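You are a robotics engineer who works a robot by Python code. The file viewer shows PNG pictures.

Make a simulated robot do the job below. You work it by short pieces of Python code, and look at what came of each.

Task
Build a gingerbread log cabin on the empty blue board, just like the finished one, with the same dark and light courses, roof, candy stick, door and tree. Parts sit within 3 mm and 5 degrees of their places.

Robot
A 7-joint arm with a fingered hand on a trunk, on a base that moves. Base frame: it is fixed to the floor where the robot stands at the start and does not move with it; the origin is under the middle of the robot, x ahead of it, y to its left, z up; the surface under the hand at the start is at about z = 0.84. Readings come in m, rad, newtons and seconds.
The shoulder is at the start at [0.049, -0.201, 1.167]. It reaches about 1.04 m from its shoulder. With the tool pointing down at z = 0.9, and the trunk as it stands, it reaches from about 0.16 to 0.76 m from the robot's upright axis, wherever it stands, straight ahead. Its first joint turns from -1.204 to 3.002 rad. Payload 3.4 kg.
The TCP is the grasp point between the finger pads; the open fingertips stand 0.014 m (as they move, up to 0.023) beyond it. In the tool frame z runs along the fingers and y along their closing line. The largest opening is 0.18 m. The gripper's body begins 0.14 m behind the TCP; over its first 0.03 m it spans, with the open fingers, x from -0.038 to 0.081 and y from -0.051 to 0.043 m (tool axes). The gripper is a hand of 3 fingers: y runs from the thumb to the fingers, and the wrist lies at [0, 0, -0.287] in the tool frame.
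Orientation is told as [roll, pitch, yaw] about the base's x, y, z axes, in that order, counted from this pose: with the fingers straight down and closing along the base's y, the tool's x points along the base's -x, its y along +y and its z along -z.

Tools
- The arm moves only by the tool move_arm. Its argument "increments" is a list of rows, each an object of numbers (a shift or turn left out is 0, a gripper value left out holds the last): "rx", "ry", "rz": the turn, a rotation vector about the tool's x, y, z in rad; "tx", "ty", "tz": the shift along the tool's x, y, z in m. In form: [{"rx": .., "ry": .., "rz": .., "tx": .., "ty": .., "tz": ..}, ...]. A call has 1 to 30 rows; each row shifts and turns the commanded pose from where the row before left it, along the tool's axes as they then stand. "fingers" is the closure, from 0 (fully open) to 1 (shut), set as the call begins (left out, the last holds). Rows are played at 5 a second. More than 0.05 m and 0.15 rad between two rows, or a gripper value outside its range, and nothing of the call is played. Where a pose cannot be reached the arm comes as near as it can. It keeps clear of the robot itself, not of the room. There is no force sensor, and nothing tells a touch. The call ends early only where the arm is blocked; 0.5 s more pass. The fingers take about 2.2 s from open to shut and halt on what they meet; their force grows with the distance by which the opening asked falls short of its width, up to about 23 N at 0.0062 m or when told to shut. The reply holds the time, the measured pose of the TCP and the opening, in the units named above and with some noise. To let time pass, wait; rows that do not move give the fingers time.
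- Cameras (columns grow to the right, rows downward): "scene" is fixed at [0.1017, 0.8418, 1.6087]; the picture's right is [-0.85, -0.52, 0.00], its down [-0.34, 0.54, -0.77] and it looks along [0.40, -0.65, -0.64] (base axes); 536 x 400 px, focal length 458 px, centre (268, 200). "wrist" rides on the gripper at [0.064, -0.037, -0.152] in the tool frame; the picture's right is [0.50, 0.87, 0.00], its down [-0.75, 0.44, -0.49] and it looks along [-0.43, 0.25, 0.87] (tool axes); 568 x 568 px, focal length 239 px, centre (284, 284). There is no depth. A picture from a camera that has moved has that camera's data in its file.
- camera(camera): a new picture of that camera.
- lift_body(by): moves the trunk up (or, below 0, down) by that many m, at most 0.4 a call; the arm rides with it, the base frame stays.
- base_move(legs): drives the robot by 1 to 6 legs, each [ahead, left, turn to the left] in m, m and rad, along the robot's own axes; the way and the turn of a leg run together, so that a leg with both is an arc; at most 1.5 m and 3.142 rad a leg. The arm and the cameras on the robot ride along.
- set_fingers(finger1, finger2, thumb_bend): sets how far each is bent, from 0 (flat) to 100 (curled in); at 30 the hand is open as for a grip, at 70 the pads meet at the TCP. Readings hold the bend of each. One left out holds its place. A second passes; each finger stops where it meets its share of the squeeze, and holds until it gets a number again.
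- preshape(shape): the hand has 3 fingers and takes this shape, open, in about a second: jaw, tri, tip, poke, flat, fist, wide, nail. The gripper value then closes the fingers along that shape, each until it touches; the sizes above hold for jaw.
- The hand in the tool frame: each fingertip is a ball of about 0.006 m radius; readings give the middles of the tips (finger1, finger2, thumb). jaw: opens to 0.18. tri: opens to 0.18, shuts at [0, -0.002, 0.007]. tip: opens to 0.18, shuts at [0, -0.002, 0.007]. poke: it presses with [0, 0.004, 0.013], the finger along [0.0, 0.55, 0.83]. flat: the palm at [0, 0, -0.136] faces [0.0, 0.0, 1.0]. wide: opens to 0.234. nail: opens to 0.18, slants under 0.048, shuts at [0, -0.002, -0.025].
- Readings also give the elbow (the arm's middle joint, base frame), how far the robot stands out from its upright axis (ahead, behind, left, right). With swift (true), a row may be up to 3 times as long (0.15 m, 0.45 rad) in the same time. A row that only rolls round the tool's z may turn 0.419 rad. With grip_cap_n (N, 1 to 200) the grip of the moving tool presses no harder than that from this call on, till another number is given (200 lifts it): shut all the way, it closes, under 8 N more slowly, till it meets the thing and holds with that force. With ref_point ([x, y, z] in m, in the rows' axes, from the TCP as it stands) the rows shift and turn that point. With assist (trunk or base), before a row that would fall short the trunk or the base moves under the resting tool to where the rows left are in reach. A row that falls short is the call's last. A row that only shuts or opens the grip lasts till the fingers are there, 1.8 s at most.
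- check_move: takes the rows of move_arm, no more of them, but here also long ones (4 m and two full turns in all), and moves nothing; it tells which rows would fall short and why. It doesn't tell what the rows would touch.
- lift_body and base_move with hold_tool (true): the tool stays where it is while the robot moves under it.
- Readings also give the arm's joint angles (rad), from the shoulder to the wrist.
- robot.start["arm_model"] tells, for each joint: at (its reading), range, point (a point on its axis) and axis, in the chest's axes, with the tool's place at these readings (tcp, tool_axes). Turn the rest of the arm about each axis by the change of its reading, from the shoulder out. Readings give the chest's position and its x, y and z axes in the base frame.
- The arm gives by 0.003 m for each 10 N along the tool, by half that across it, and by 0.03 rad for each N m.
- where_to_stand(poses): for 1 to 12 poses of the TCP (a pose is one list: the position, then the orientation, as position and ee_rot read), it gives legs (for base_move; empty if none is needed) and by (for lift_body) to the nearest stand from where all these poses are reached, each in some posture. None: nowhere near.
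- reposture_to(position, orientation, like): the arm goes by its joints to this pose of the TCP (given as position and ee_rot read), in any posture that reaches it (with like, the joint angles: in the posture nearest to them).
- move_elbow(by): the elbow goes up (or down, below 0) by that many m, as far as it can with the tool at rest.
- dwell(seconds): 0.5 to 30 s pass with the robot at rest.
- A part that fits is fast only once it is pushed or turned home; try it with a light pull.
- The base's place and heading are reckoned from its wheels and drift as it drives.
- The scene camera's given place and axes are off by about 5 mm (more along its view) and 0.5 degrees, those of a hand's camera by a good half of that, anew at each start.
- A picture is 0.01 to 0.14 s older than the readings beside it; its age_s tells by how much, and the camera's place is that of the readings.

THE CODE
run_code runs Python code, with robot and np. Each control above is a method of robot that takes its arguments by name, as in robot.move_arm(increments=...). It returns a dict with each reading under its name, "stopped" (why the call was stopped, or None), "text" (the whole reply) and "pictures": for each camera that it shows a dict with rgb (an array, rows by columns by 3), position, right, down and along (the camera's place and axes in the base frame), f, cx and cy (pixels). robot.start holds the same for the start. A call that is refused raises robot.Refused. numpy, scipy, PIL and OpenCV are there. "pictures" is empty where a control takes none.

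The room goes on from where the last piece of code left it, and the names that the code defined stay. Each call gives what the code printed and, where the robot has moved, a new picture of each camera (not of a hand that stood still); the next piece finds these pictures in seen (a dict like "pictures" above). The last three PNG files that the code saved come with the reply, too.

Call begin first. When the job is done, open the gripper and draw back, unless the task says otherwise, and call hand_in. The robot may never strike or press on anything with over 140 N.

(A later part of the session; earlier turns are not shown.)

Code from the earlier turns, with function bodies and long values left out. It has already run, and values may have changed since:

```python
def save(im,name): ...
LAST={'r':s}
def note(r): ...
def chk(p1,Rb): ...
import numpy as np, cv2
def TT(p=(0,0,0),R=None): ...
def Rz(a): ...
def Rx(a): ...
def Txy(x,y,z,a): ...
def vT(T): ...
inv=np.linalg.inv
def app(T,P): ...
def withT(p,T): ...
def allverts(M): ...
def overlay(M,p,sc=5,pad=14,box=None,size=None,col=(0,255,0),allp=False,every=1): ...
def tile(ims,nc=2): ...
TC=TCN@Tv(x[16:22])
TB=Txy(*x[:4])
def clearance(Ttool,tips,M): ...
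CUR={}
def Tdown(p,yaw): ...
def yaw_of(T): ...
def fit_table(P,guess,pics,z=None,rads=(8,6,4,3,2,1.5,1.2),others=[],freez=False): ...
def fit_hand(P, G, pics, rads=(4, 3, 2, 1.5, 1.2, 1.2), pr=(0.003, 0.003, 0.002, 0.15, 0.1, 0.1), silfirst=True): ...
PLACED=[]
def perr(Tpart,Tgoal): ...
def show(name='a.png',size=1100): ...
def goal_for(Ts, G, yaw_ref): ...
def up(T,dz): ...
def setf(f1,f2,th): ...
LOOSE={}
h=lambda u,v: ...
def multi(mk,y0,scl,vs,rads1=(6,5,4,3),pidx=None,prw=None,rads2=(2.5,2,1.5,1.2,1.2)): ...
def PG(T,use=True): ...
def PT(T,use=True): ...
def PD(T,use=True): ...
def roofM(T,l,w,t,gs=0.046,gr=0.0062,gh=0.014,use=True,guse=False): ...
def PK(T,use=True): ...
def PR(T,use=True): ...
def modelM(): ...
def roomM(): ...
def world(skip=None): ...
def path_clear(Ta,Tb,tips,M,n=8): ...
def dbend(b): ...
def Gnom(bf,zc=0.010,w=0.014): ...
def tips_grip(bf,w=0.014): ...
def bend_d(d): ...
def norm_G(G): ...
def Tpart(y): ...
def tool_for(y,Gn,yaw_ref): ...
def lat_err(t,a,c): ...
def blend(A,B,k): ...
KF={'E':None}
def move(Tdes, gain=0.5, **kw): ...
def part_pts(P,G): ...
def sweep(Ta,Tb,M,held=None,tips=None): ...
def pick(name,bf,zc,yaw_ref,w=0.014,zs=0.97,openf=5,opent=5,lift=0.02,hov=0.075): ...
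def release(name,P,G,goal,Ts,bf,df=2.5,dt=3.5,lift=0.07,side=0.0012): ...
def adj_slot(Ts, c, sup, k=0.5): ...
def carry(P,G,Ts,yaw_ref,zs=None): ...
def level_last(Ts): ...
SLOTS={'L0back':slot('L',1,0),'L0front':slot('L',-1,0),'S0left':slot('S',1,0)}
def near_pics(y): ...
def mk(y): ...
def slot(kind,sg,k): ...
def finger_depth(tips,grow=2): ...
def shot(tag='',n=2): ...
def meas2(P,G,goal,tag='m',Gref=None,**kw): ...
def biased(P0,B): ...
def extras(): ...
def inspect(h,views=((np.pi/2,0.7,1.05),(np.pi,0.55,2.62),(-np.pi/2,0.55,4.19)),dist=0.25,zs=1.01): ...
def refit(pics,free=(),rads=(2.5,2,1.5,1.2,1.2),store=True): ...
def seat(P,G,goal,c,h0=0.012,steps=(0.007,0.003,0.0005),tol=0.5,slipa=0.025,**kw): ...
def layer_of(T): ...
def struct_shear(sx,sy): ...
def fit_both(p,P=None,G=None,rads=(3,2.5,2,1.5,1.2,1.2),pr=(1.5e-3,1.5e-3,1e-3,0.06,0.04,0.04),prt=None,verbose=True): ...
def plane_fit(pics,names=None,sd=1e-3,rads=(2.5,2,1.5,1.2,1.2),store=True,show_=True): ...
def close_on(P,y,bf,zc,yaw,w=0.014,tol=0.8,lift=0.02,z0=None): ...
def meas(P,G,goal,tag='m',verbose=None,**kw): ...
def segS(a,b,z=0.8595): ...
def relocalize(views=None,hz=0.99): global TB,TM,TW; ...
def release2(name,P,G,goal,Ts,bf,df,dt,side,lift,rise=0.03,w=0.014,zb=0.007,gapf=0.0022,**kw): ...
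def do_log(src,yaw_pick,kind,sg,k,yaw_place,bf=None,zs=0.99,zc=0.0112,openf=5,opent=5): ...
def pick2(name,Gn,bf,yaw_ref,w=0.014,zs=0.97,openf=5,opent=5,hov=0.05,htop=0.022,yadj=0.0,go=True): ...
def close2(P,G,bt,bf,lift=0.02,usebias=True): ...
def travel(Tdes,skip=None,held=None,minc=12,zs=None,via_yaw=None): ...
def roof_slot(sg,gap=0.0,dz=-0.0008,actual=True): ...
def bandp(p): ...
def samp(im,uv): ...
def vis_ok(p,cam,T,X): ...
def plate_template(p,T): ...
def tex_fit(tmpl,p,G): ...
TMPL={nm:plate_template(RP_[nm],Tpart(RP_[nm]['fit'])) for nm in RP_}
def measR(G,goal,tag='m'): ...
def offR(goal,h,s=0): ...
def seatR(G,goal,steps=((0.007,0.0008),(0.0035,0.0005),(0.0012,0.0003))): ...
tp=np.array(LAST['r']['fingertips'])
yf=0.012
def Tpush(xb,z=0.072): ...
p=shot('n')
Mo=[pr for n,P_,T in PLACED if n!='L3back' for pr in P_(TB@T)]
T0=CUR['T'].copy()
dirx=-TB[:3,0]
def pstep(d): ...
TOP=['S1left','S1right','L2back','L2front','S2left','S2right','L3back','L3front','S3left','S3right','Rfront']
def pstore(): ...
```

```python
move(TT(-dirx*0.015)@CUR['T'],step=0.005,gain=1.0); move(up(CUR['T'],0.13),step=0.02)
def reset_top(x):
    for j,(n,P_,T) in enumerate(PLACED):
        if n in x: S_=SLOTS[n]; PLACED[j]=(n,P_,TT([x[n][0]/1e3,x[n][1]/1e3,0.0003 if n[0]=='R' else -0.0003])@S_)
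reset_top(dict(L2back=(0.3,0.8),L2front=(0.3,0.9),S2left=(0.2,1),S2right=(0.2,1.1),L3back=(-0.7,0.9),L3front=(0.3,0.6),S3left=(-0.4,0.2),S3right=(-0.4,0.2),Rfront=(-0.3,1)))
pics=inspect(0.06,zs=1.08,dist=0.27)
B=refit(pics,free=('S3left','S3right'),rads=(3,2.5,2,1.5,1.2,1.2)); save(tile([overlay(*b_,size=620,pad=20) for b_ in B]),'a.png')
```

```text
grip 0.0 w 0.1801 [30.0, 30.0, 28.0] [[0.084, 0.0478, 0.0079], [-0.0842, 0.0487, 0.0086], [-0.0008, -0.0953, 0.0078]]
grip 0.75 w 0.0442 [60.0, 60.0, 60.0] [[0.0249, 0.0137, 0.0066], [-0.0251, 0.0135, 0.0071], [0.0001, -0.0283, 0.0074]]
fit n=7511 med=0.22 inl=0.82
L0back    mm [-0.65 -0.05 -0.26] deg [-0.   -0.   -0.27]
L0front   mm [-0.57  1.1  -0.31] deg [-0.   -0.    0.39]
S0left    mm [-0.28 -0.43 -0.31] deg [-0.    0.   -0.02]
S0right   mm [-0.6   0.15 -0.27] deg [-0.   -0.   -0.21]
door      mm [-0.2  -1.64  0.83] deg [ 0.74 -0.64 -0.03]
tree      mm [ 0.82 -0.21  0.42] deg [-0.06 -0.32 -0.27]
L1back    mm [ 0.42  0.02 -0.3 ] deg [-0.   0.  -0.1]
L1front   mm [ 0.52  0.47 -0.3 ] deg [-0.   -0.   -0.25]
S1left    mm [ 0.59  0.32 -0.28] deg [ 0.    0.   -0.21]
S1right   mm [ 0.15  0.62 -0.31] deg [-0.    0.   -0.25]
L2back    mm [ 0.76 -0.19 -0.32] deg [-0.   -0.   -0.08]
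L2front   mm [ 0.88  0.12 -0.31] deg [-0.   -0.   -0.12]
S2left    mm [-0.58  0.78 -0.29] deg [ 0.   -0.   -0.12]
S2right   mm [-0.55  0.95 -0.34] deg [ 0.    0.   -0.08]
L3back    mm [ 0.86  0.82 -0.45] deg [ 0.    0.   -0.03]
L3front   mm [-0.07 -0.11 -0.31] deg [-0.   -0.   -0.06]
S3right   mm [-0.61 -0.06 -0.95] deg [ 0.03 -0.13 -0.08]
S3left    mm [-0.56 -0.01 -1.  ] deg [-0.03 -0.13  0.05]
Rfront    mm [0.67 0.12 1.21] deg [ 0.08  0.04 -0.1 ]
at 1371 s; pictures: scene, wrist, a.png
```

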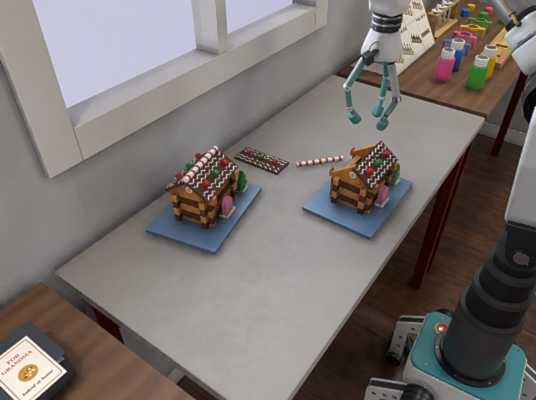

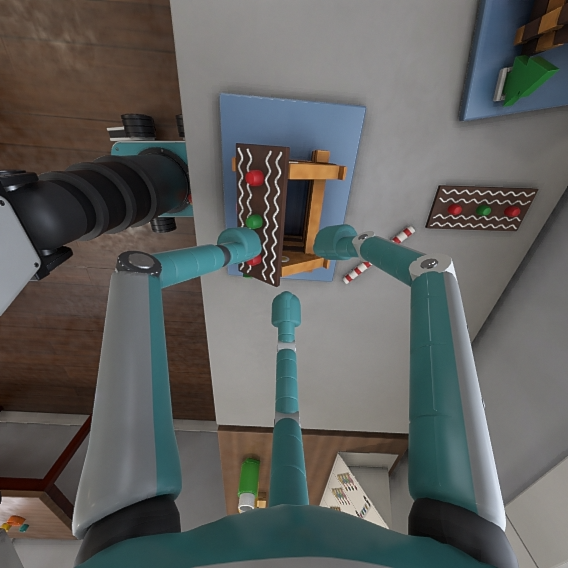

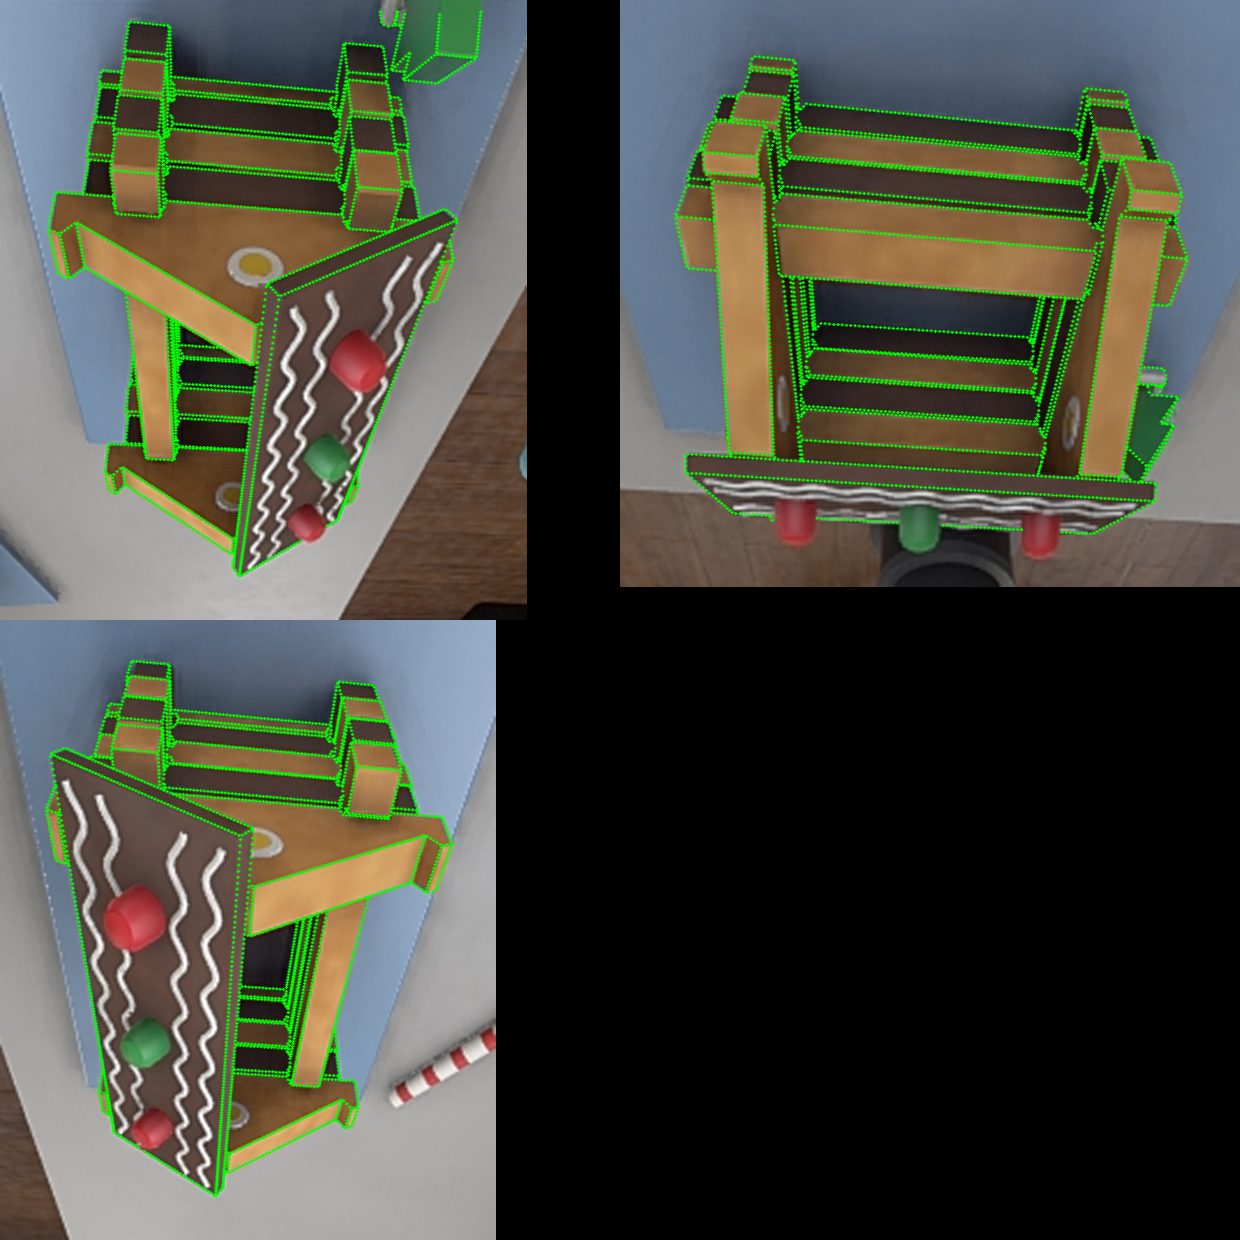

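```python
GnR=TT([0,0,0.007+0.0057+0.0088],Rx(np.pi))
travel(Tdown([0.60,-0.10,1.04],-0.02),zs=1.08,via_yaw=-0.02)
P0,G,bt=pick2('R1',GnR,68,-0.02,w=0.0122,zs=0.9,hov=0.06,htop=0.02)
q=CUR['p']; yq,_=fit_table(PR,LOOSE['R1'][1],[q],0.8405,rads=(2,1.5,1.2),freez=True); TMPL['near']=plate_template(q,Tpart(yq)); G=tex_fit(TMPL['near'],q,G)
setf(66,66,66); setf(67,67,67); G=tex_fit(TMPL['near'],shot('g'),G)
setf(72,72,72); G=tex_fit(TMPL['near'],shot('g'),G)
move(up(CUR['T'],0.007),step=0.003)
p=shot('l'); G,info=fit_hand(P0,G,[p],rads=(4,3,2.5,2,1.5,1.2,1.2),pr=(1.5e-3,1.5e-3,2e-3,0.06,0.06,0.06)); G=tex_fit(TMPL['near'],p,G); print(LAST['r']['bend'],LAST['r']['fingertips'])
save(overlay(P0(G),withT(CUR['p'],TC),size=900,pad=30),'a.png')
```

```text
setf [63.0, 63.0, 63.0] [[18.9, 10.7, 7.0], [-18.7, 11.2, 7.6], [0.0, -22.6, 7.5]] w 0.0237 None
R1 yaw 6.26 approach clearance (50.4, 73)
table fit [ 0.705  -0.0734 -0.0239  0.8416] n 199 med 0.09 inl 1.00
table fit [ 0.7047 -0.0747 -0.024   0.8412] n 239 med 0.09 inl 1.00
table fit [ 0.7053 -0.0748 -0.0237  0.8407] n 271 med 0.12 inl 1.00
  err [-0.2 -0.4 -0.7 -1.   1.5  1.8]
table fit [ 0.7053 -0.0748 -0.0237  0.8407] n 271 med 0.12 inl 1.00
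tex   mm [-0.25  0.78 22.45] deg [0.2  0.33 0.02] n 5972 rms 0.105 of 0.251
setf [66.0, 66.0, 66.0] [[13.8, 8.2, 6.9], [-13.3, 6.8, 7.4], [-0.2, -16.0, 7.2]] w 0.0117 None
setf [67.0, 67.0, 67.0] [[11.9, 7.0, 6.7], [-11.7, 7.2, 7.4], [0.4, -13.5, 6.7]] w 0.0082 None
tex   mm [-0.23  0.74 22.51] deg [0.06 0.33 0.03] n 5683 rms 0.099 of 0.259
setf [67.0, 67.0, 69.0] [[10.6, 5.6, 6.5], [-11.1, 6.5, 6.8], [-0.3, -8.9, 8.7]] w 0.0042 None
tex   mm [-0.12  2.83 22.23] deg [0.24 0.22 0.75] n 5738 rms 0.101 of 0.260
in hand mm [ 0.29  2.38 22.56] deg [0.91 0.67 1.22] n 350 med 0.17 inl 0.99 sd [ 0.07  0.09  0.31 10.36  5.11  1.38]
tex   mm [-0.17  2.68 22.38] deg [1.76 0.43 1.22] n 5644 rms 0.101 of 0.264
[67.0, 67.0, 69.0] [[0.0112, 0.0071, 0.0077], [-0.0111, 0.0065, 0.0068], [0.0002, -0.0096, 0.0072]]
at 1394 s; pictures: scene, wrist, a.png
```

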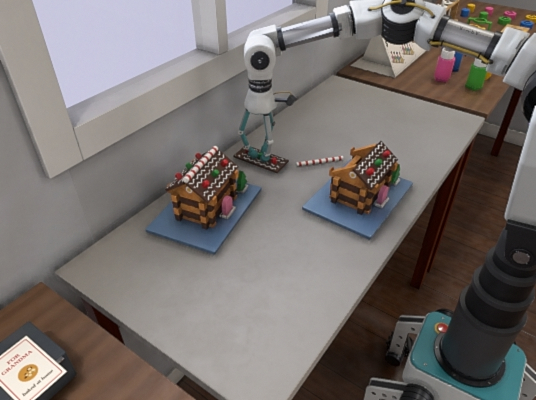

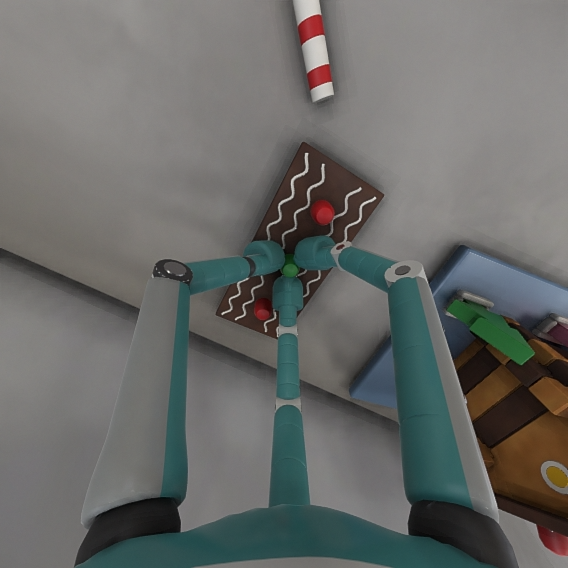

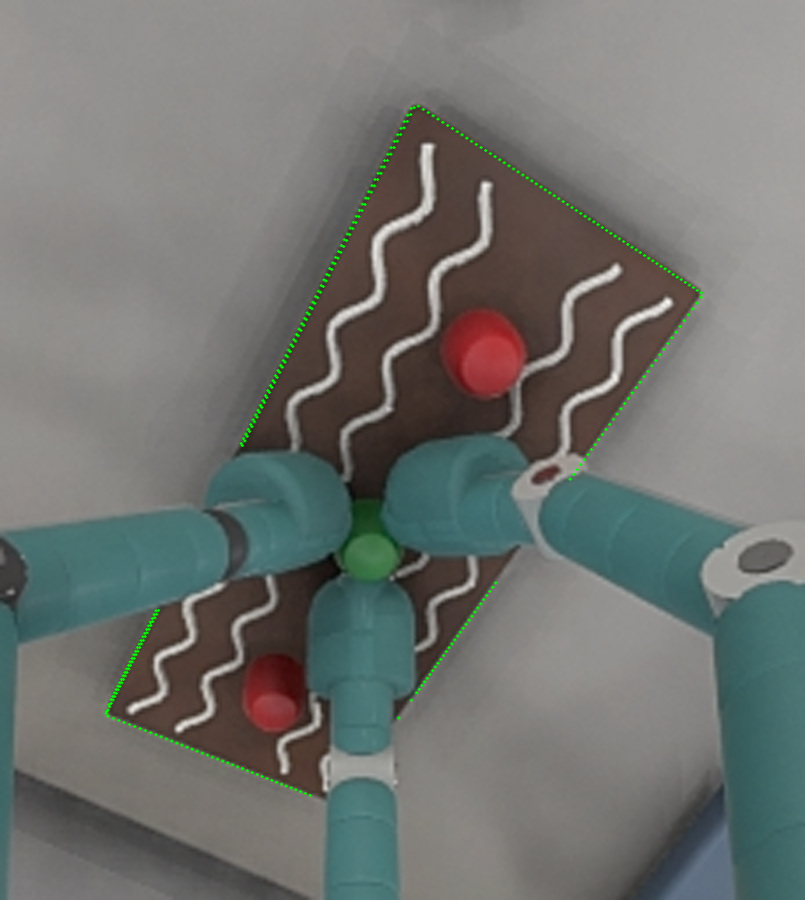

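```python
del LOOSE['R1']; H=part_pts(PR,G)
move(up(CUR['T'],0.04),step=0.012)
travel(Tdown([0.62,-0.34,0.91],0.3),held=H,via_yaw=0.3)
p=shot('l'); G=tex_fit(TMPL['near'],p,G)
Tg=Txy(0.55,-0.36,0.8406,1.49); Tg=min([Tg,Tg@TT(R=Rz(np.pi))],key=lambda T:abs(yaw_of(T@inv(G))-1.49))
travel(up(Tg,0.006)@inv(G),held=H,via_yaw=1.49)
p=shot('l'); G=tex_fit(TMPL['near'],p,G)
move(up(Tg,0.0007)@inv(G),step=0.003); p=shot('l'); G=tex_fit(TMPL['near'],p,G); print((CUR['T']@G)[:3,3])
setf(65,65,65); p=shot('l'); G2=tex_fit(TMPL['near'],p,G); print((CUR['T']@G2)[:3,3])
```

```text
tex   mm [-0.28  2.73 22.59] deg [2.18 0.44 2.02] n 5473 rms 0.100 of 0.264
tex   mm [-0.23  2.71 22.35] deg [2.56 0.35 2.33] n 5462 rms 0.103 of 0.264
tex   mm [-0.23  2.73 22.37] deg [2.51 0.38 2.35] n 5446 rms 0.104 of 0.264
[ 0.55029 -0.36042  0.84127]
setf [65.0, 65.0, 65.0] [[15.2, 8.8, 6.7], [-14.9, 9.4, 6.9], [0.0, -17.5, 6.8]] w 0.0153 None
tex   mm [-0.36  3.32 23.54] deg [2.5  0.73 2.25] n 5416 rms 0.104 of 0.261
[ 0.55047 -0.36033  0.84052]
at 1407 s; pictures: scene, wrist
```

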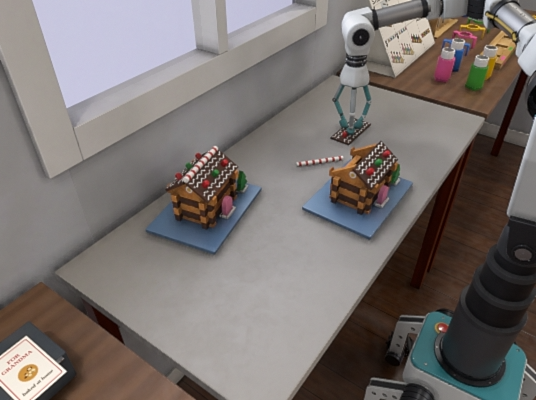

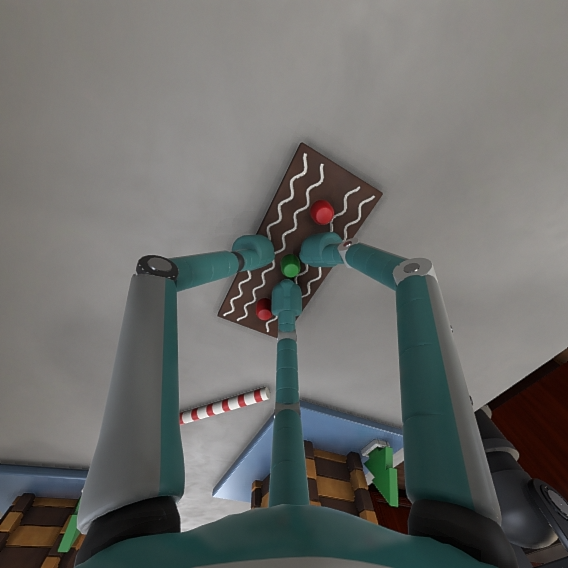

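```python
Tl=CUR['T']@G2; LOOSE['R1']=(PR,np.array([Tl[0,3],Tl[1,3],np.arctan2(Tl[1,0],Tl[0,0]),0.8405]))
move(up(CUR['T'],0.03),step=0.008)
P0,G,bt=pick2('R1',GnR@TT([0,-0.001,0]),68,1.49,w=0.0122,zs=0.88,hov=0.03,htop=0.012)
q=CUR['p']; yq,_=fit_table(PR,LOOSE['R1'][1],[q],0.8405,rads=(2,1.5,1.2),freez=True); TMPL['near']=plate_template(q,Tpart(yq)); G=norm_G(inv(q['T0'])@Tpart(yq))
print(np.abs(G-inv(q['T0'])@Tpart(yq)).max()); G=tex_fit(TMPL['near'],q,G)
setf(66,66,66); setf(67,67,67); setf(72,72,72); G=tex_fit(TMPL['near'],shot('g'),G)
move(up(CUR['T'],0.007),step=0.003); del LOOSE['R1']
p=shot('l'); G,info=fit_hand(P0,G,[p],rads=(4,3,2.5,2,1.5,1.2,1.2),pr=(1.5e-3,1.5e-3,2e-3,0.06,0.06,0.06)); G=tex_fit(TMPL['near'],p,G)
move(up(CUR['T'],0.03),step=0.01)
Ts=roof_slot(1,gap=0.0008)@TT([0,0,0.0008]); goal=goal_for(Ts,G,1.5); Tt=goal@inv(G); H=part_pts(PR,G)
T1=TT([0.53,-0.36,0.897],Tt[:3,:3]); print(sweep(CUR['T'],T1,world(),held=H), app(T1,H)[:,2].min(),'tilt %.1f'%np.degrees(np.arccos(-Tt[2,2]))); print(chk(T1[:3,3],T1[:3,:3]))
```

```text
setf [63.0, 63.0, 63.0] [[19.5, 10.9, 6.7], [-18.7, 11.2, 7.0], [-0.2, -22.6, 6.9]] w 0.0233 None
R1 yaw 1.49 approach clearance (99.0, -1)
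table fit [ 0.5501 -0.361  -1.6492  0.8408] n 225 med 0.12 inl 1.00
table fit [ 0.5508 -0.3604 -1.6502  0.8412] n 250 med 0.12 inl 1.00
table fit [ 0.5495 -0.3611 -1.6511  0.8404] n 274 med 0.14 inl 1.00
  err [-0.4 -0.  -1.3 -0.   1.   0.3]
table fit [ 0.5498 -0.3608 -1.6513  0.8416] n 274 med 0.13 inl 0.99
  err [ 0.3  0.2  0.1 -0.7  2.   0.3]
table fit [ 0.5498 -0.3608 -1.6513  0.8416] n 274 med 0.13 inl 0.99
0.0
tex   mm [-0.3   0.74 21.45] deg [0.04 0.11 0.02] n 12251 rms 0.000 of 0.262
setf [66.0, 66.0, 66.0] [[12.8, 8.5, 7.1], [-13.6, 6.6, 6.9], [0.2, -14.4, 7.0]] w 0.0116 None
setf [67.0, 67.0, 67.0] [[11.7, 7.3, 6.6], [-11.8, 5.5, 6.3], [0.0, -12.8, 7.4]] w 0.0084 None
setf [67.0, 68.0, 69.0] [[10.1, 6.3, 7.5], [-10.8, 6.2, 7.1], [-0.2, -11.4, 7.9]] w 0.0054 None
tex   mm [ 1.28  1.17 21.63] deg [ 0.25  0.04 -0.17] n 9719 rms 0.039 of 0.262
in hand mm [ 1.23  1.17 22.18] deg [ 0.72  0.62 -1.14] n 353 med 0.18 inl 0.99 sd [ 0.07  0.09  0.3  10.    5.09  1.41]
tex   mm [ 1.23  1.12 21.88] deg [ 1.38  0.25 -1.09] n 9590 rms 0.046 of 0.264
(99.0, -1) 0.8612434747561346 tilt 36.5
every row is in reach
fingertips at the last pose, as now bent (base frame): [[0.519, -0.37, 0.895], [0.52, -0.349, 0.893], [0.533, -0.36, 0.885]]
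at 1421 s; pictures: scene, wrist, a.png
```

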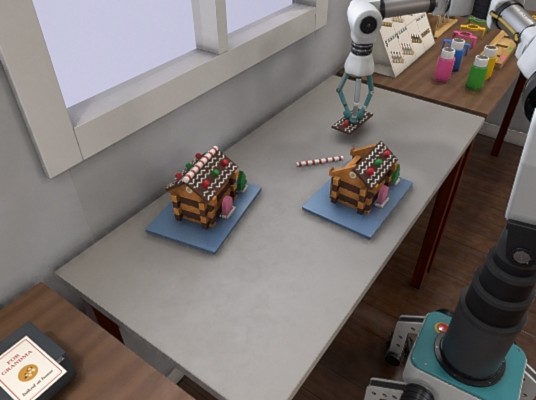

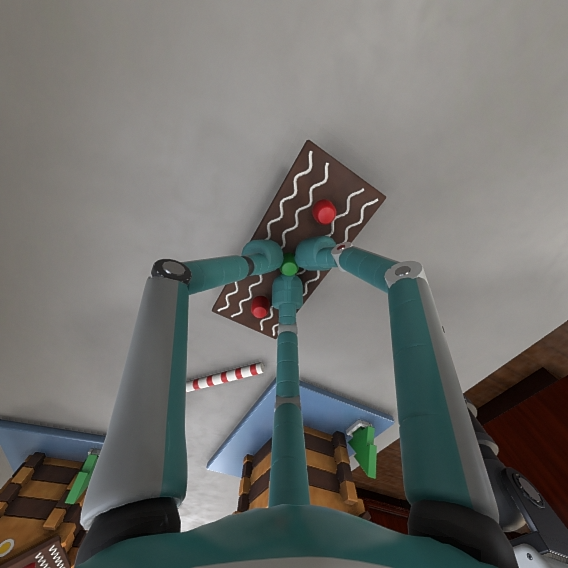

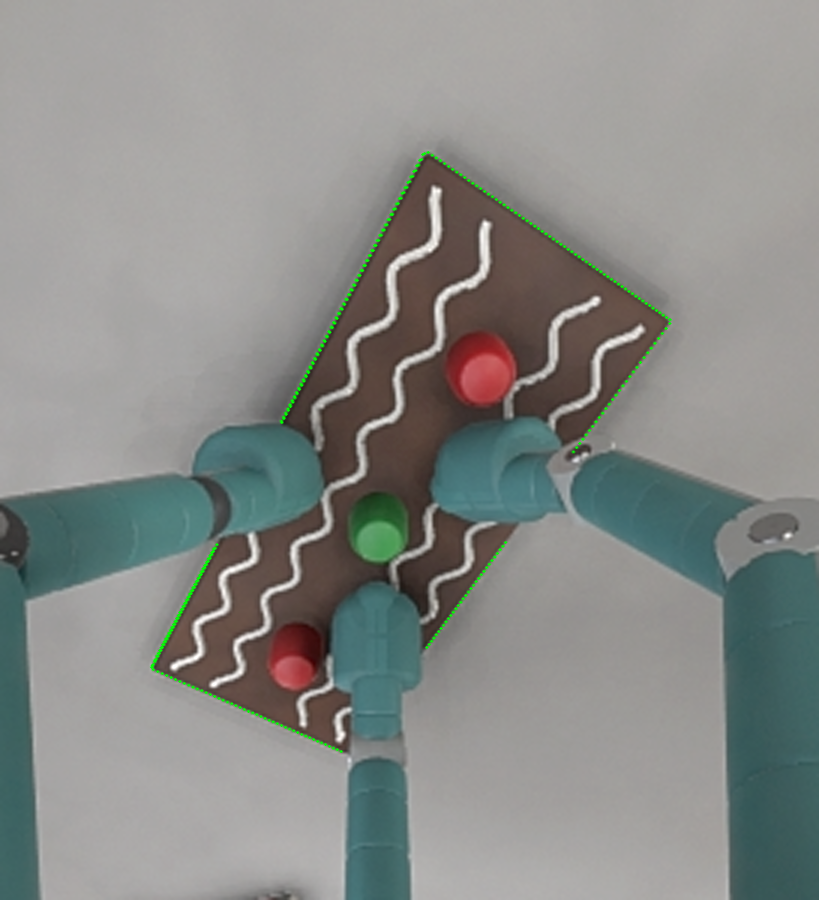

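```python
move(T1,step=0.02,astep=0.07)
p=shot('l'); G1=tex_fit(TMPL['near'],p,G); note(robot.dwell(seconds=3)); p=shot('l'); G2=tex_fit(TMPL['near'],p,G1); print(LAST['r']['fingertips'],LAST['r']['joint angles'] if 'joint angles' in LAST['r'] else '')
d=vT(inv(G)@G2); print(d.round(4))
assert np.abs(d[3:]).max()<0.05 and np.abs(vT(inv(G1)@G2)[3:]).max()<0.005
G=G2; goal=goal_for(Ts,G,1.5); H=part_pts(PR,G); UPS=np.sign(goal[2,1]); print(UPS)
travel(offR(goal,0.035,0.001)@inv(G),held=H,zs=1.07,minc=10)
G,t,a=measR(G,goal)
move(offR(goal,0.014,0.0005)@inv(G),step=0.008,gain=0.8)
G,t,a=measR(G,goal); show(); print(LAST['r']['text'])
```

```text
tex   mm [ 1.27  0.99 21.96] deg [ 2.21  0.28 -1.56] n 9553 rms 0.048 of 0.264
tex   mm [ 1.27  0.99 21.97] deg [ 2.21  0.29 -1.56] n 9545 rms 0.048 of 0.264
[[0.0101, 0.0063, 0.0075], [-0.0098, 0.0057, 0.0073], [-0.0004, -0.0104, 0.0073]] [1.806, 0.67, -2.016, 1.033, -1.066, 1.916, 0.37]
[ 0.      0.0001 -0.0001  0.0146  0.0004 -0.0082]
-1.0
tex   mm [ 1.26  0.83 21.91] deg [ 2.8   0.17 -2.3 ] n 9515 rms 0.049 of 0.264
m mm [-0.2 -2.5 36.8] deg [ 0.3 -0.1 -0.5] | corr [-0.2 -0.6 -0.5] lean [ 0.6 -0. ] s0.85 h0.96
tex   mm [ 1.25  0.83 21.93] deg [ 2.82  0.17 -2.32] n 9438 rms 0.048 of 0.263
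m mm [ 0.6 -0.  12.5] deg [ 0.1  0.1 -0. ] | corr [ 0.1 -0.8 -0.4] lean [ 0.7 -0.2] s0.86 h0.90
clock: 1435.9
position: [0.4469, -0.0697, 0.986]
ee_rot: [0.661, -0.024, 1.536]
width: 0.005
shape: fingers
bend: [67.0, 68.0, 68.0]
fingertips: [[0.0101, 0.0063, 0.0075], [-0.0096, 0.0057, 0.0085], [-0.0004, -0.0104, 0.0073]]
joint angles: [2.075, 0.25, -2.231, 1.323, -0.511, 1.63, 0.775]
elbow: [0.4081, -0.3563, 1.3036]
joints allow a turn about the tool's z of: [2.443, -4.014]
trunk travel left (down, up): [-0.274, 0.269]
robot x, y, heading: [0.0016, -0.0883, 0.005]
stands out: [0.716, 0.266, 0.253, 0.361]
chest position: [0.0355, -0.0899, 1.1701]
chest axes: [[0.9952, 0.0062, -0.098], [-0.006, 1.0, 0.0026], [0.098, -0.002, 0.9952]]
at 1436 s; pictures: scene, wrist, a.png
```

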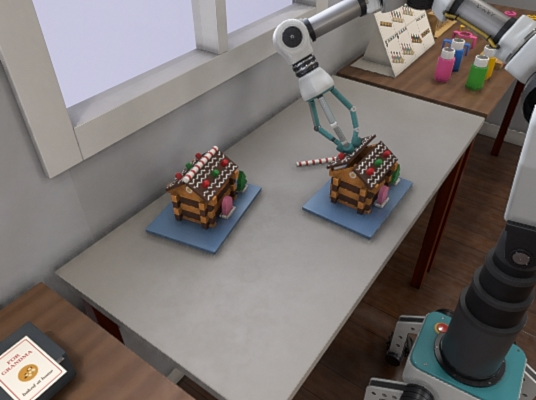

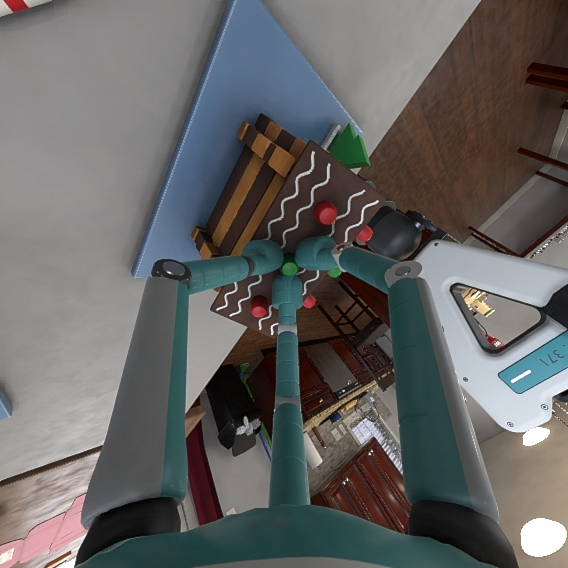

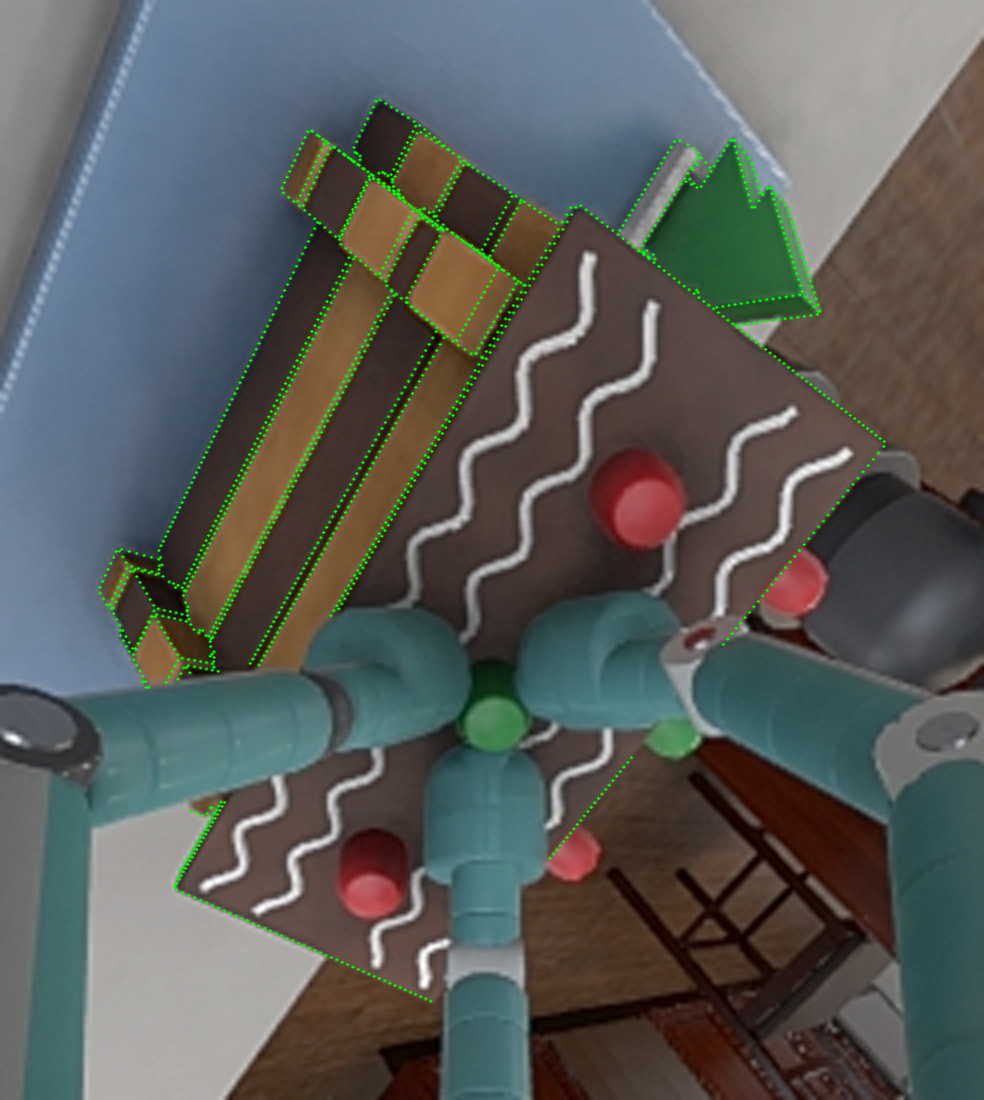

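```python
G,t,a=seatR(G,goal,steps=((0.007,0.0003),(0.0035,0.0),(0.0012,0.0)))
```

```text
tex   mm [ 1.25  0.84 21.94] deg [ 2.82  0.15 -2.32] n 9435 rms 0.046 of 0.263
down7.0 mm [-0.1 -0.4  6.3] deg [ 0.   0.  -0.1] | corr [-0.1  0.1  1.1] lean [0.8 0. ] s0.86 h0.87
tex   mm [ 1.26  0.83 21.91] deg [ 2.86  0.15 -2.29] n 9443 rms 0.047 of 0.263
down3.5 mm [0.2 0.2 2.7] deg [ 0.1  0.1 -0. ] | corr [-0.9 -0.1  0.1] lean [ 0.6 -0.1] s0.88 h0.90
tex   mm [ 1.24  0.84 21.96] deg [ 2.85  0.18 -2.35] n 9456 rms 0.047 of 0.263
down1.2 mm [-0.1 -0.   0.6] deg [ 0.1  0.1 -0.1] | corr [-0.7 -0.2 -0.5] lean [ 0.6 -0. ] s0.87 h0.87
at 1440 s; pictures: scene, wrist, a.png
```

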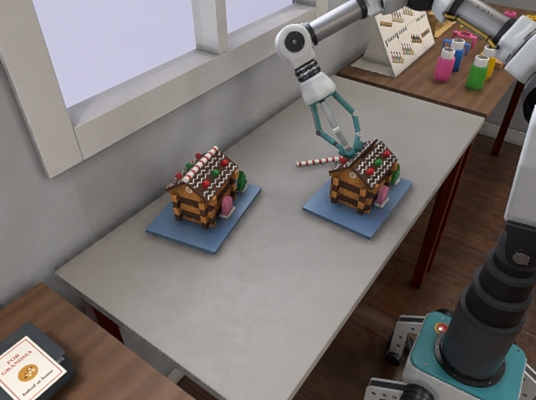

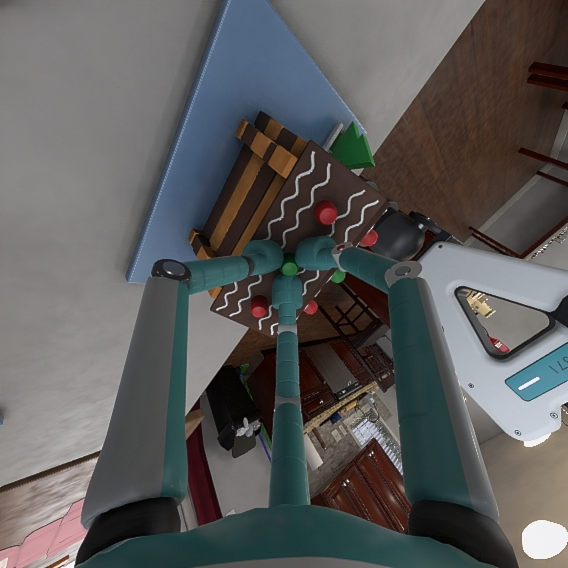

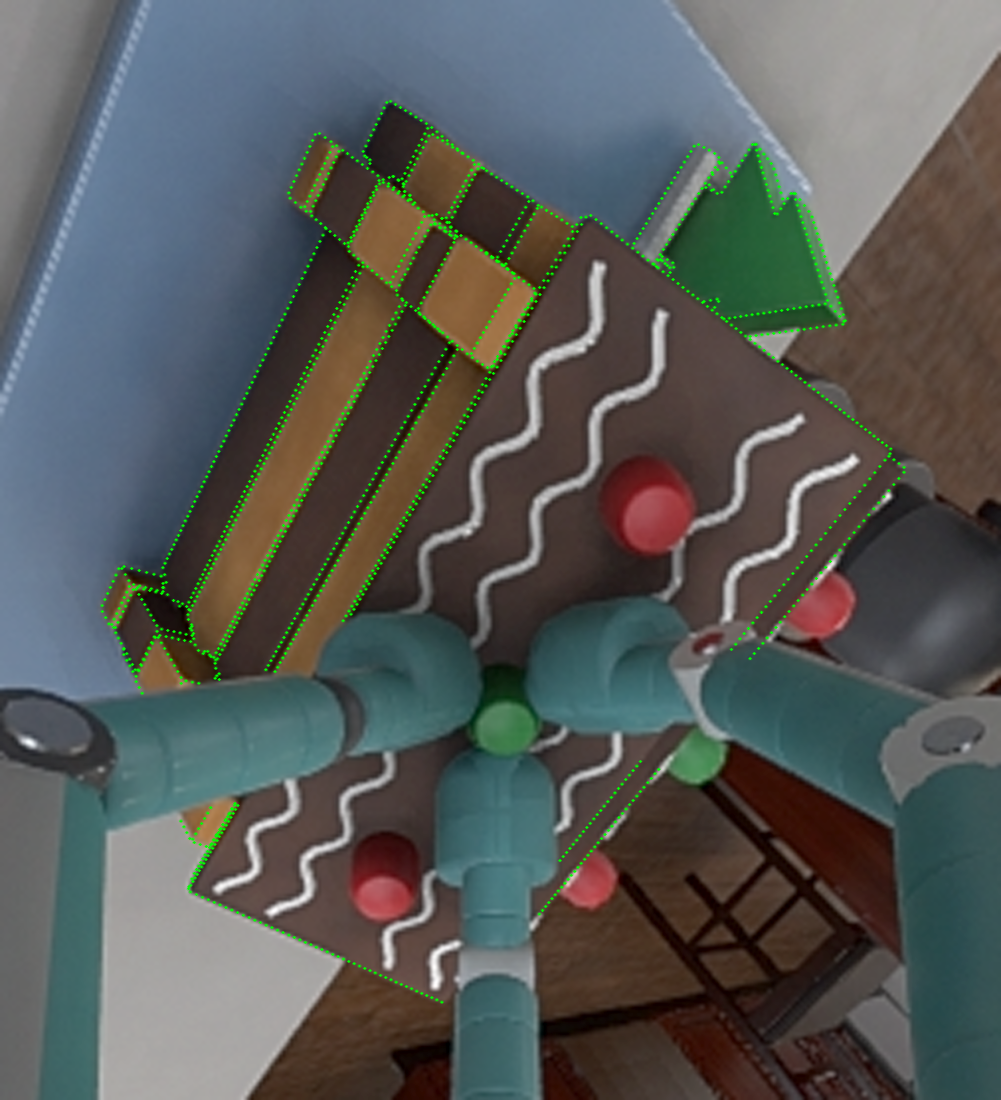

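```python
setf(65,65,65); G2,t,a=measR(G,goal,'released')
Tp=inv(TB)@CUR['T']@G2
move(CUR['T']@TT([0,0,-0.016]),step=0.004,gain=1.0); move(CUR['T']@TT([0,0,-0.035]),step=0.015)
p=shot('after')
SLOTS['Rback']=roof_slot(1,actual=False)
if (inv(SLOTS['Rback'])@Tp)[0,0]<0: Tp=Tp@TT(R=Rz(np.pi))
print([v.round(2) for v in perr(Tp,SLOTS['Rback'])])
PLACED.append(('Rback',PR,Tp))
T,_=fit_both(p,rads=(2,1.5,1.2,1.0,1.0)); print(CUR['q']); show()
```

```text
setf [65.0, 65.0, 65.0] [[15.5, 8.4, 6.9], [-15.1, 9.0, 8.4], [0.2, -17.4, 6.7]] w 0.0148 None
tex   mm [ 1.98  0.38 23.31] deg [ 3.03 -0.06 -2.21] n 10776 rms 0.047 of 0.261
released mm [ 0.6  0.3 -0.6] deg [ 0.3 -0.1  0.1] | corr [-0.7 -0.1 -0.5] lean [ 0.5 -0. ] s0.87 h0.90
[array([-0.68,  0.54,  0.17]), array([-0.28,  0.11,  0.04])]
corr [-0.3 -0.1  0.7] lean [ 0.5 -0. ] s0.90
at 1445 s; pictures: scene, wrist, a.png
```

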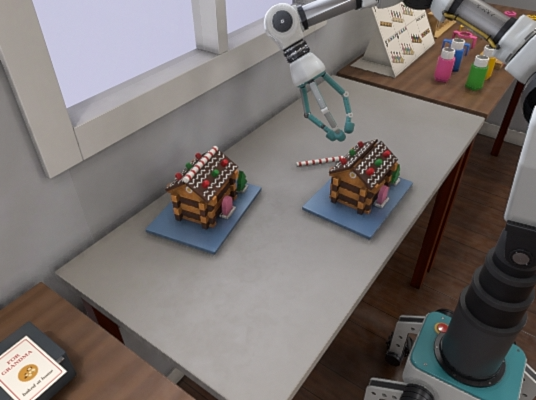

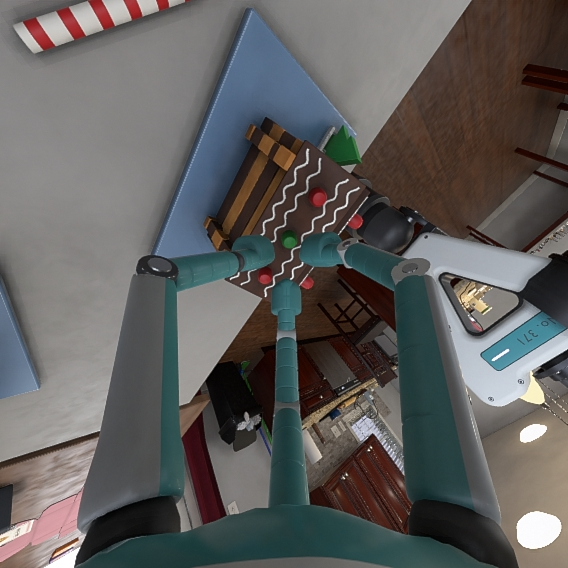

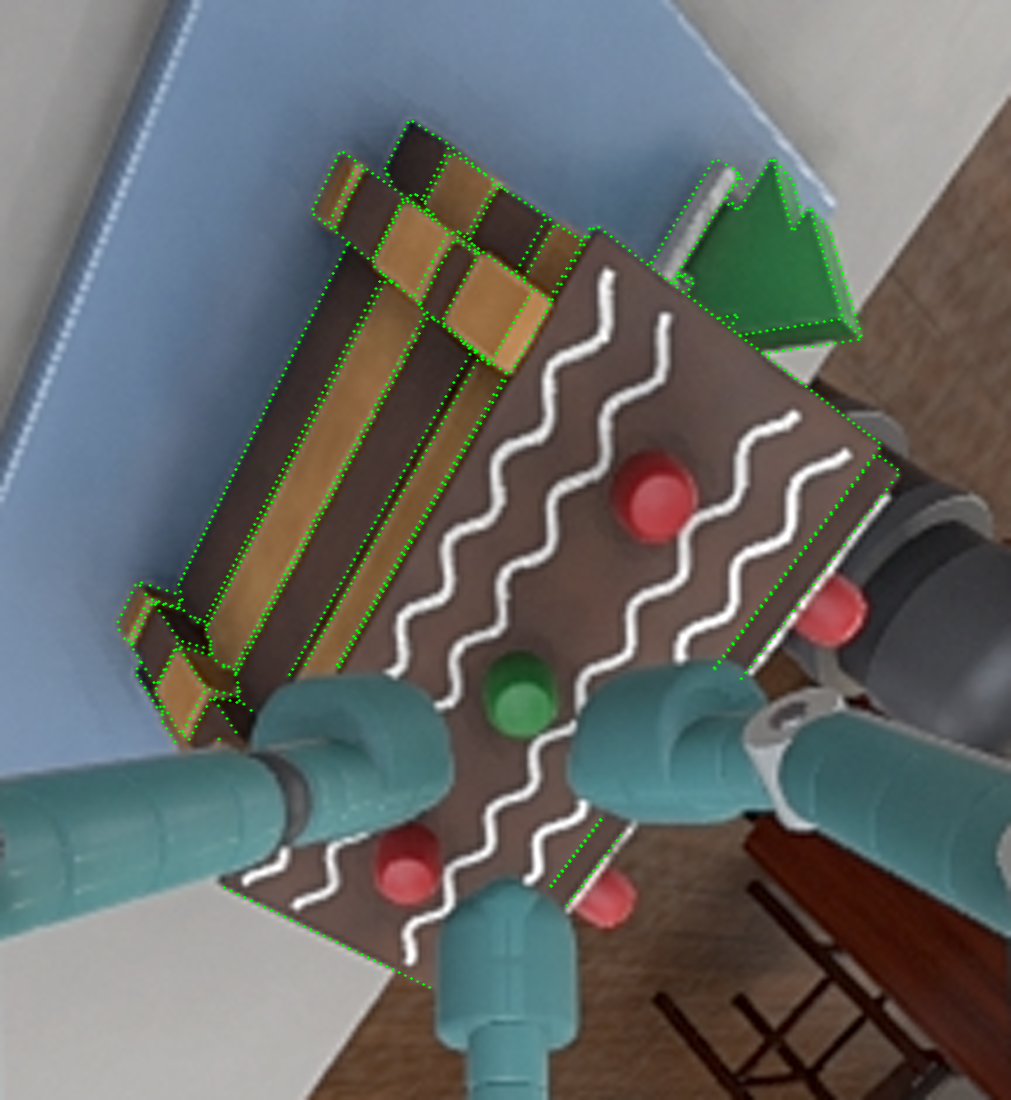

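```python
move(Tdown([0.44,-0.07,1.08],1.5),step=0.02,astep=0.08); CUR['yaw']=1.5
pics=inspect(0.06,zs=1.08,dist=0.27)
B=refit(pics,free=('S3left','S3right'),rads=(2,1.5,1.2,1.2)); save(tile([overlay(*b_,size=620,pad=20) for b_ in B]),'a.png')
g={n:T for n,_,T in PLACED}
for n in('Rfront','Rback'):
    sg=1 if n=='Rback' else -1
    V=allverts(PR(g[n])[:1]); V=V[np.argsort(abs(V[:,0]))][:4]; print(n,(g[n][:3,3]*1e3).round(1),(V*1000).round(1).tolist())
```

```text
grip 0.0 w 0.18 [30.0, 30.0, 29.0] [[0.0841, 0.0482, 0.0066], [-0.0845, 0.0471, 0.0083], [-0.0003, -0.0971, 0.0075]]
grip 0.75 w 0.0445 [60.0, 60.0, 60.0] [[0.0245, 0.0139, 0.0071], [-0.0253, 0.0148, 0.0081], [0.0008, -0.0289, 0.007]]
fit n=5612 med=0.20 inl=0.82
L0back    mm [-0.6   0.05 -0.3 ] deg [-0.   -0.   -0.26]
L0front   mm [-0.45  1.36 -0.31] deg [-0.    0.    0.47]
S0left    mm [-0.39 -0.28 -0.31] deg [-0.    0.   -0.05]
S0right   mm [-0.59  1.09 -0.27] deg [-0.   -0.   -1.05]
door      mm [-0.2  -1.64  0.83] deg [ 0.74 -0.64 -0.03]
tree      mm [ 0.67 -0.21  0.19] deg [-0.18 -0.4   0.02]
L1back    mm [ 0.5   0.18 -0.32] deg [-0.   -0.   -0.04]
L1front   mm [ 0.81  0.67 -0.29] deg [-0.    0.   -0.23]
S1left    mm [ 0.64  0.41 -0.31] deg [ 0.    0.   -0.31]
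S1right   mm [ 0.18  0.46 -0.33] deg [-0.   0.  -0.1]
L2back    mm [ 0.54 -0.21 -0.32] deg [-0.   -0.   -0.01]
L2front   mm [ 0.49  0.33 -0.29] deg [-0.  0.  0.]
S2left    mm [-0.41  0.87 -0.29] deg [ 0.   -0.   -0.12]
S2right   mm [-0.48  0.78 -0.33] deg [-0.    0.    0.05]
L3back    mm [ 1.03  1.03 -0.3 ] deg [0.   0.   0.12]
L3front   mm [-0.27  0.22 -0.32] deg [-0.   -0.    0.07]
S3right   mm [-0.79 -0.26 -1.03] deg [-0.01  0.01  0.13]
S3left    mm [-0.79  0.2  -0.9 ] deg [-0.07  0.12 -0.27]
Rfront    mm [0.6  0.58 1.09] deg [ 0.41 -0.01 -0.06]
Rback     mm [-0.69  0.87  0.39] deg [ 0.04  0.02 -0.01]
Rfront [-29.4   0.6 103.2] [[-2.4, 75.3, 121.9], [-2.6, -74.2, 121.7], [-5.7, 75.3, 126.5], [-5.8, -74.2, 126.4]]
Rback [ 27.8  -0.7 103.4] [[1.0, 74.1, 122.2], [1.1, -75.4, 122.3], [4.3, 74.1, 126.9], [4.3, -75.4, 127.0]]
at 1474 s; pictures: scene, wrist, a.png
```

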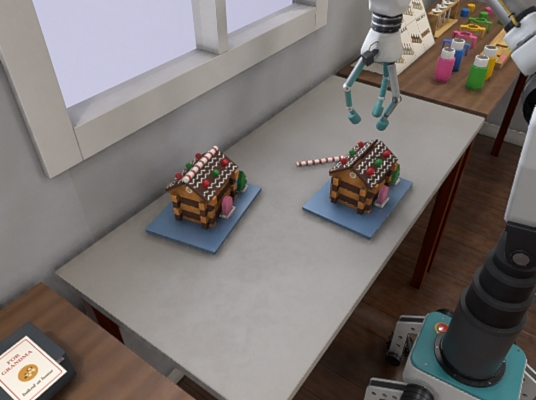

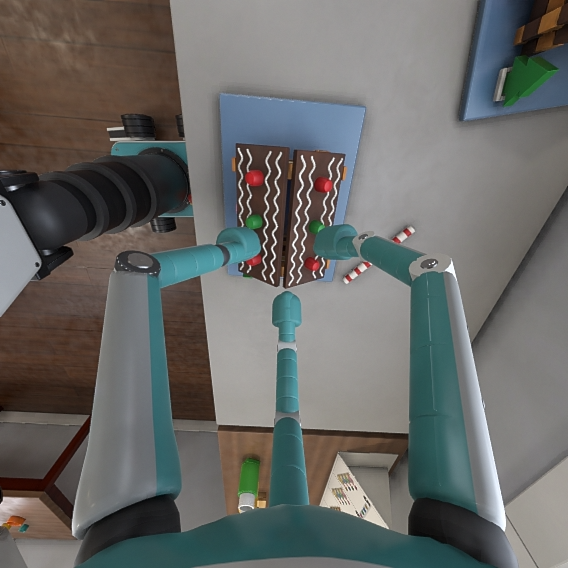

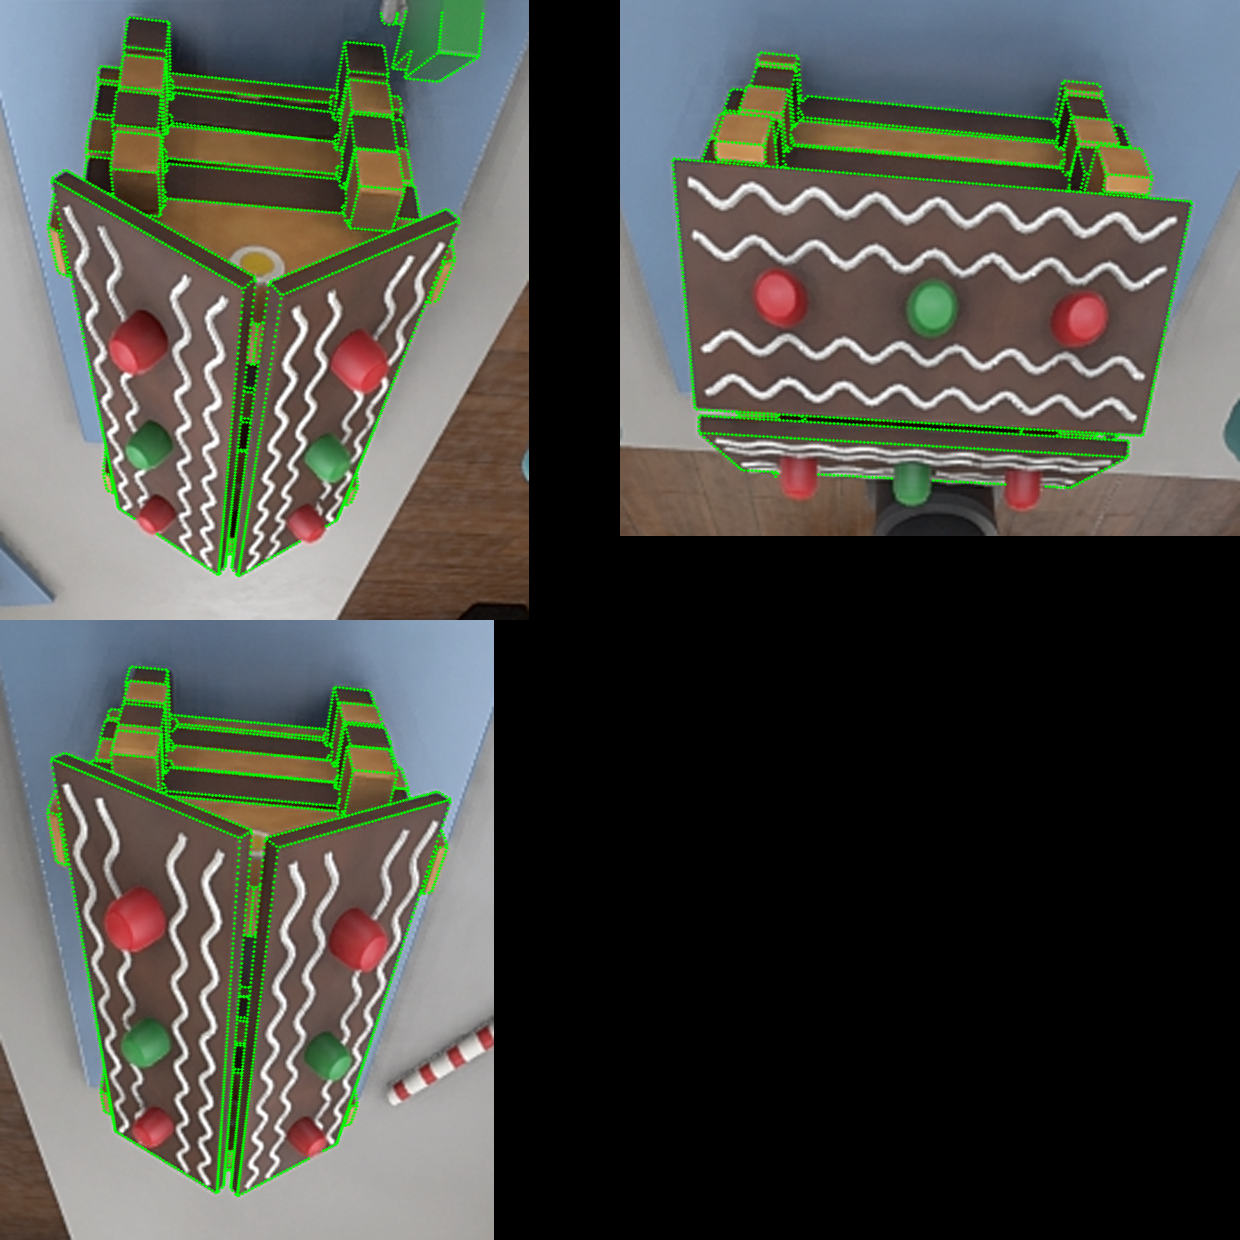

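```python
GnK=Gnom(63,0.007+0.002,0.0127)
print(LOOSE)
P0,G,bt=pick2('stick',GnK,63,0.8,w=0.0127,zs=1.08,hov=0.06,htop=0.02,yadj=0.0003)
print(G.round(4),bt,LAST['r']['position'],CUR['T'][:3,3])
```

```text
{'stick': (<function PK at 0x7fa978b9a2a0>, array([ 0.55785, -0.15515, -2.3485 ,  0.84627]))}
setf [57.0, 57.0, 62.0] [[30.5, 17.5, 6.9], [-30.7, 18.0, 7.8], [0.2, -24.3, 6.1]] w 0.037 None
stick yaw 0.79 approach clearance (16.0, 78)
table fit [ 0.5578 -0.1563 -2.3477  0.8467] n 160 med 0.08 inl 0.96
table fit [ 0.5569 -0.155  -2.3476  0.8459] n 184 med 0.11 inl 0.94
table fit [ 0.5567 -0.1555 -2.3478  0.8467] n 197 med 0.10 inl 0.95
  err [ 0.2  0.9 -1.2  2.8  0.4  1.2]
table fit [ 0.5572 -0.1557 -2.346   0.8471] n 199 med 0.13 inl 0.97
  err [-0.3  0.3 -0.   4.9  0.4  1. ]
[[ 1.     -0.001   0.0004  0.0003]
 [-0.001  -1.     -0.0049 -0.0004]
 [ 0.0004  0.0049 -1.      0.009 ]
 [ 0.      0.      0.      1.    ]] 67.69213973799127 [0.5573, -0.1555, 0.8557] [ 0.55709 -0.15523  0.85616]
at 1489 s; pictures: scene, wrist, a.png
```

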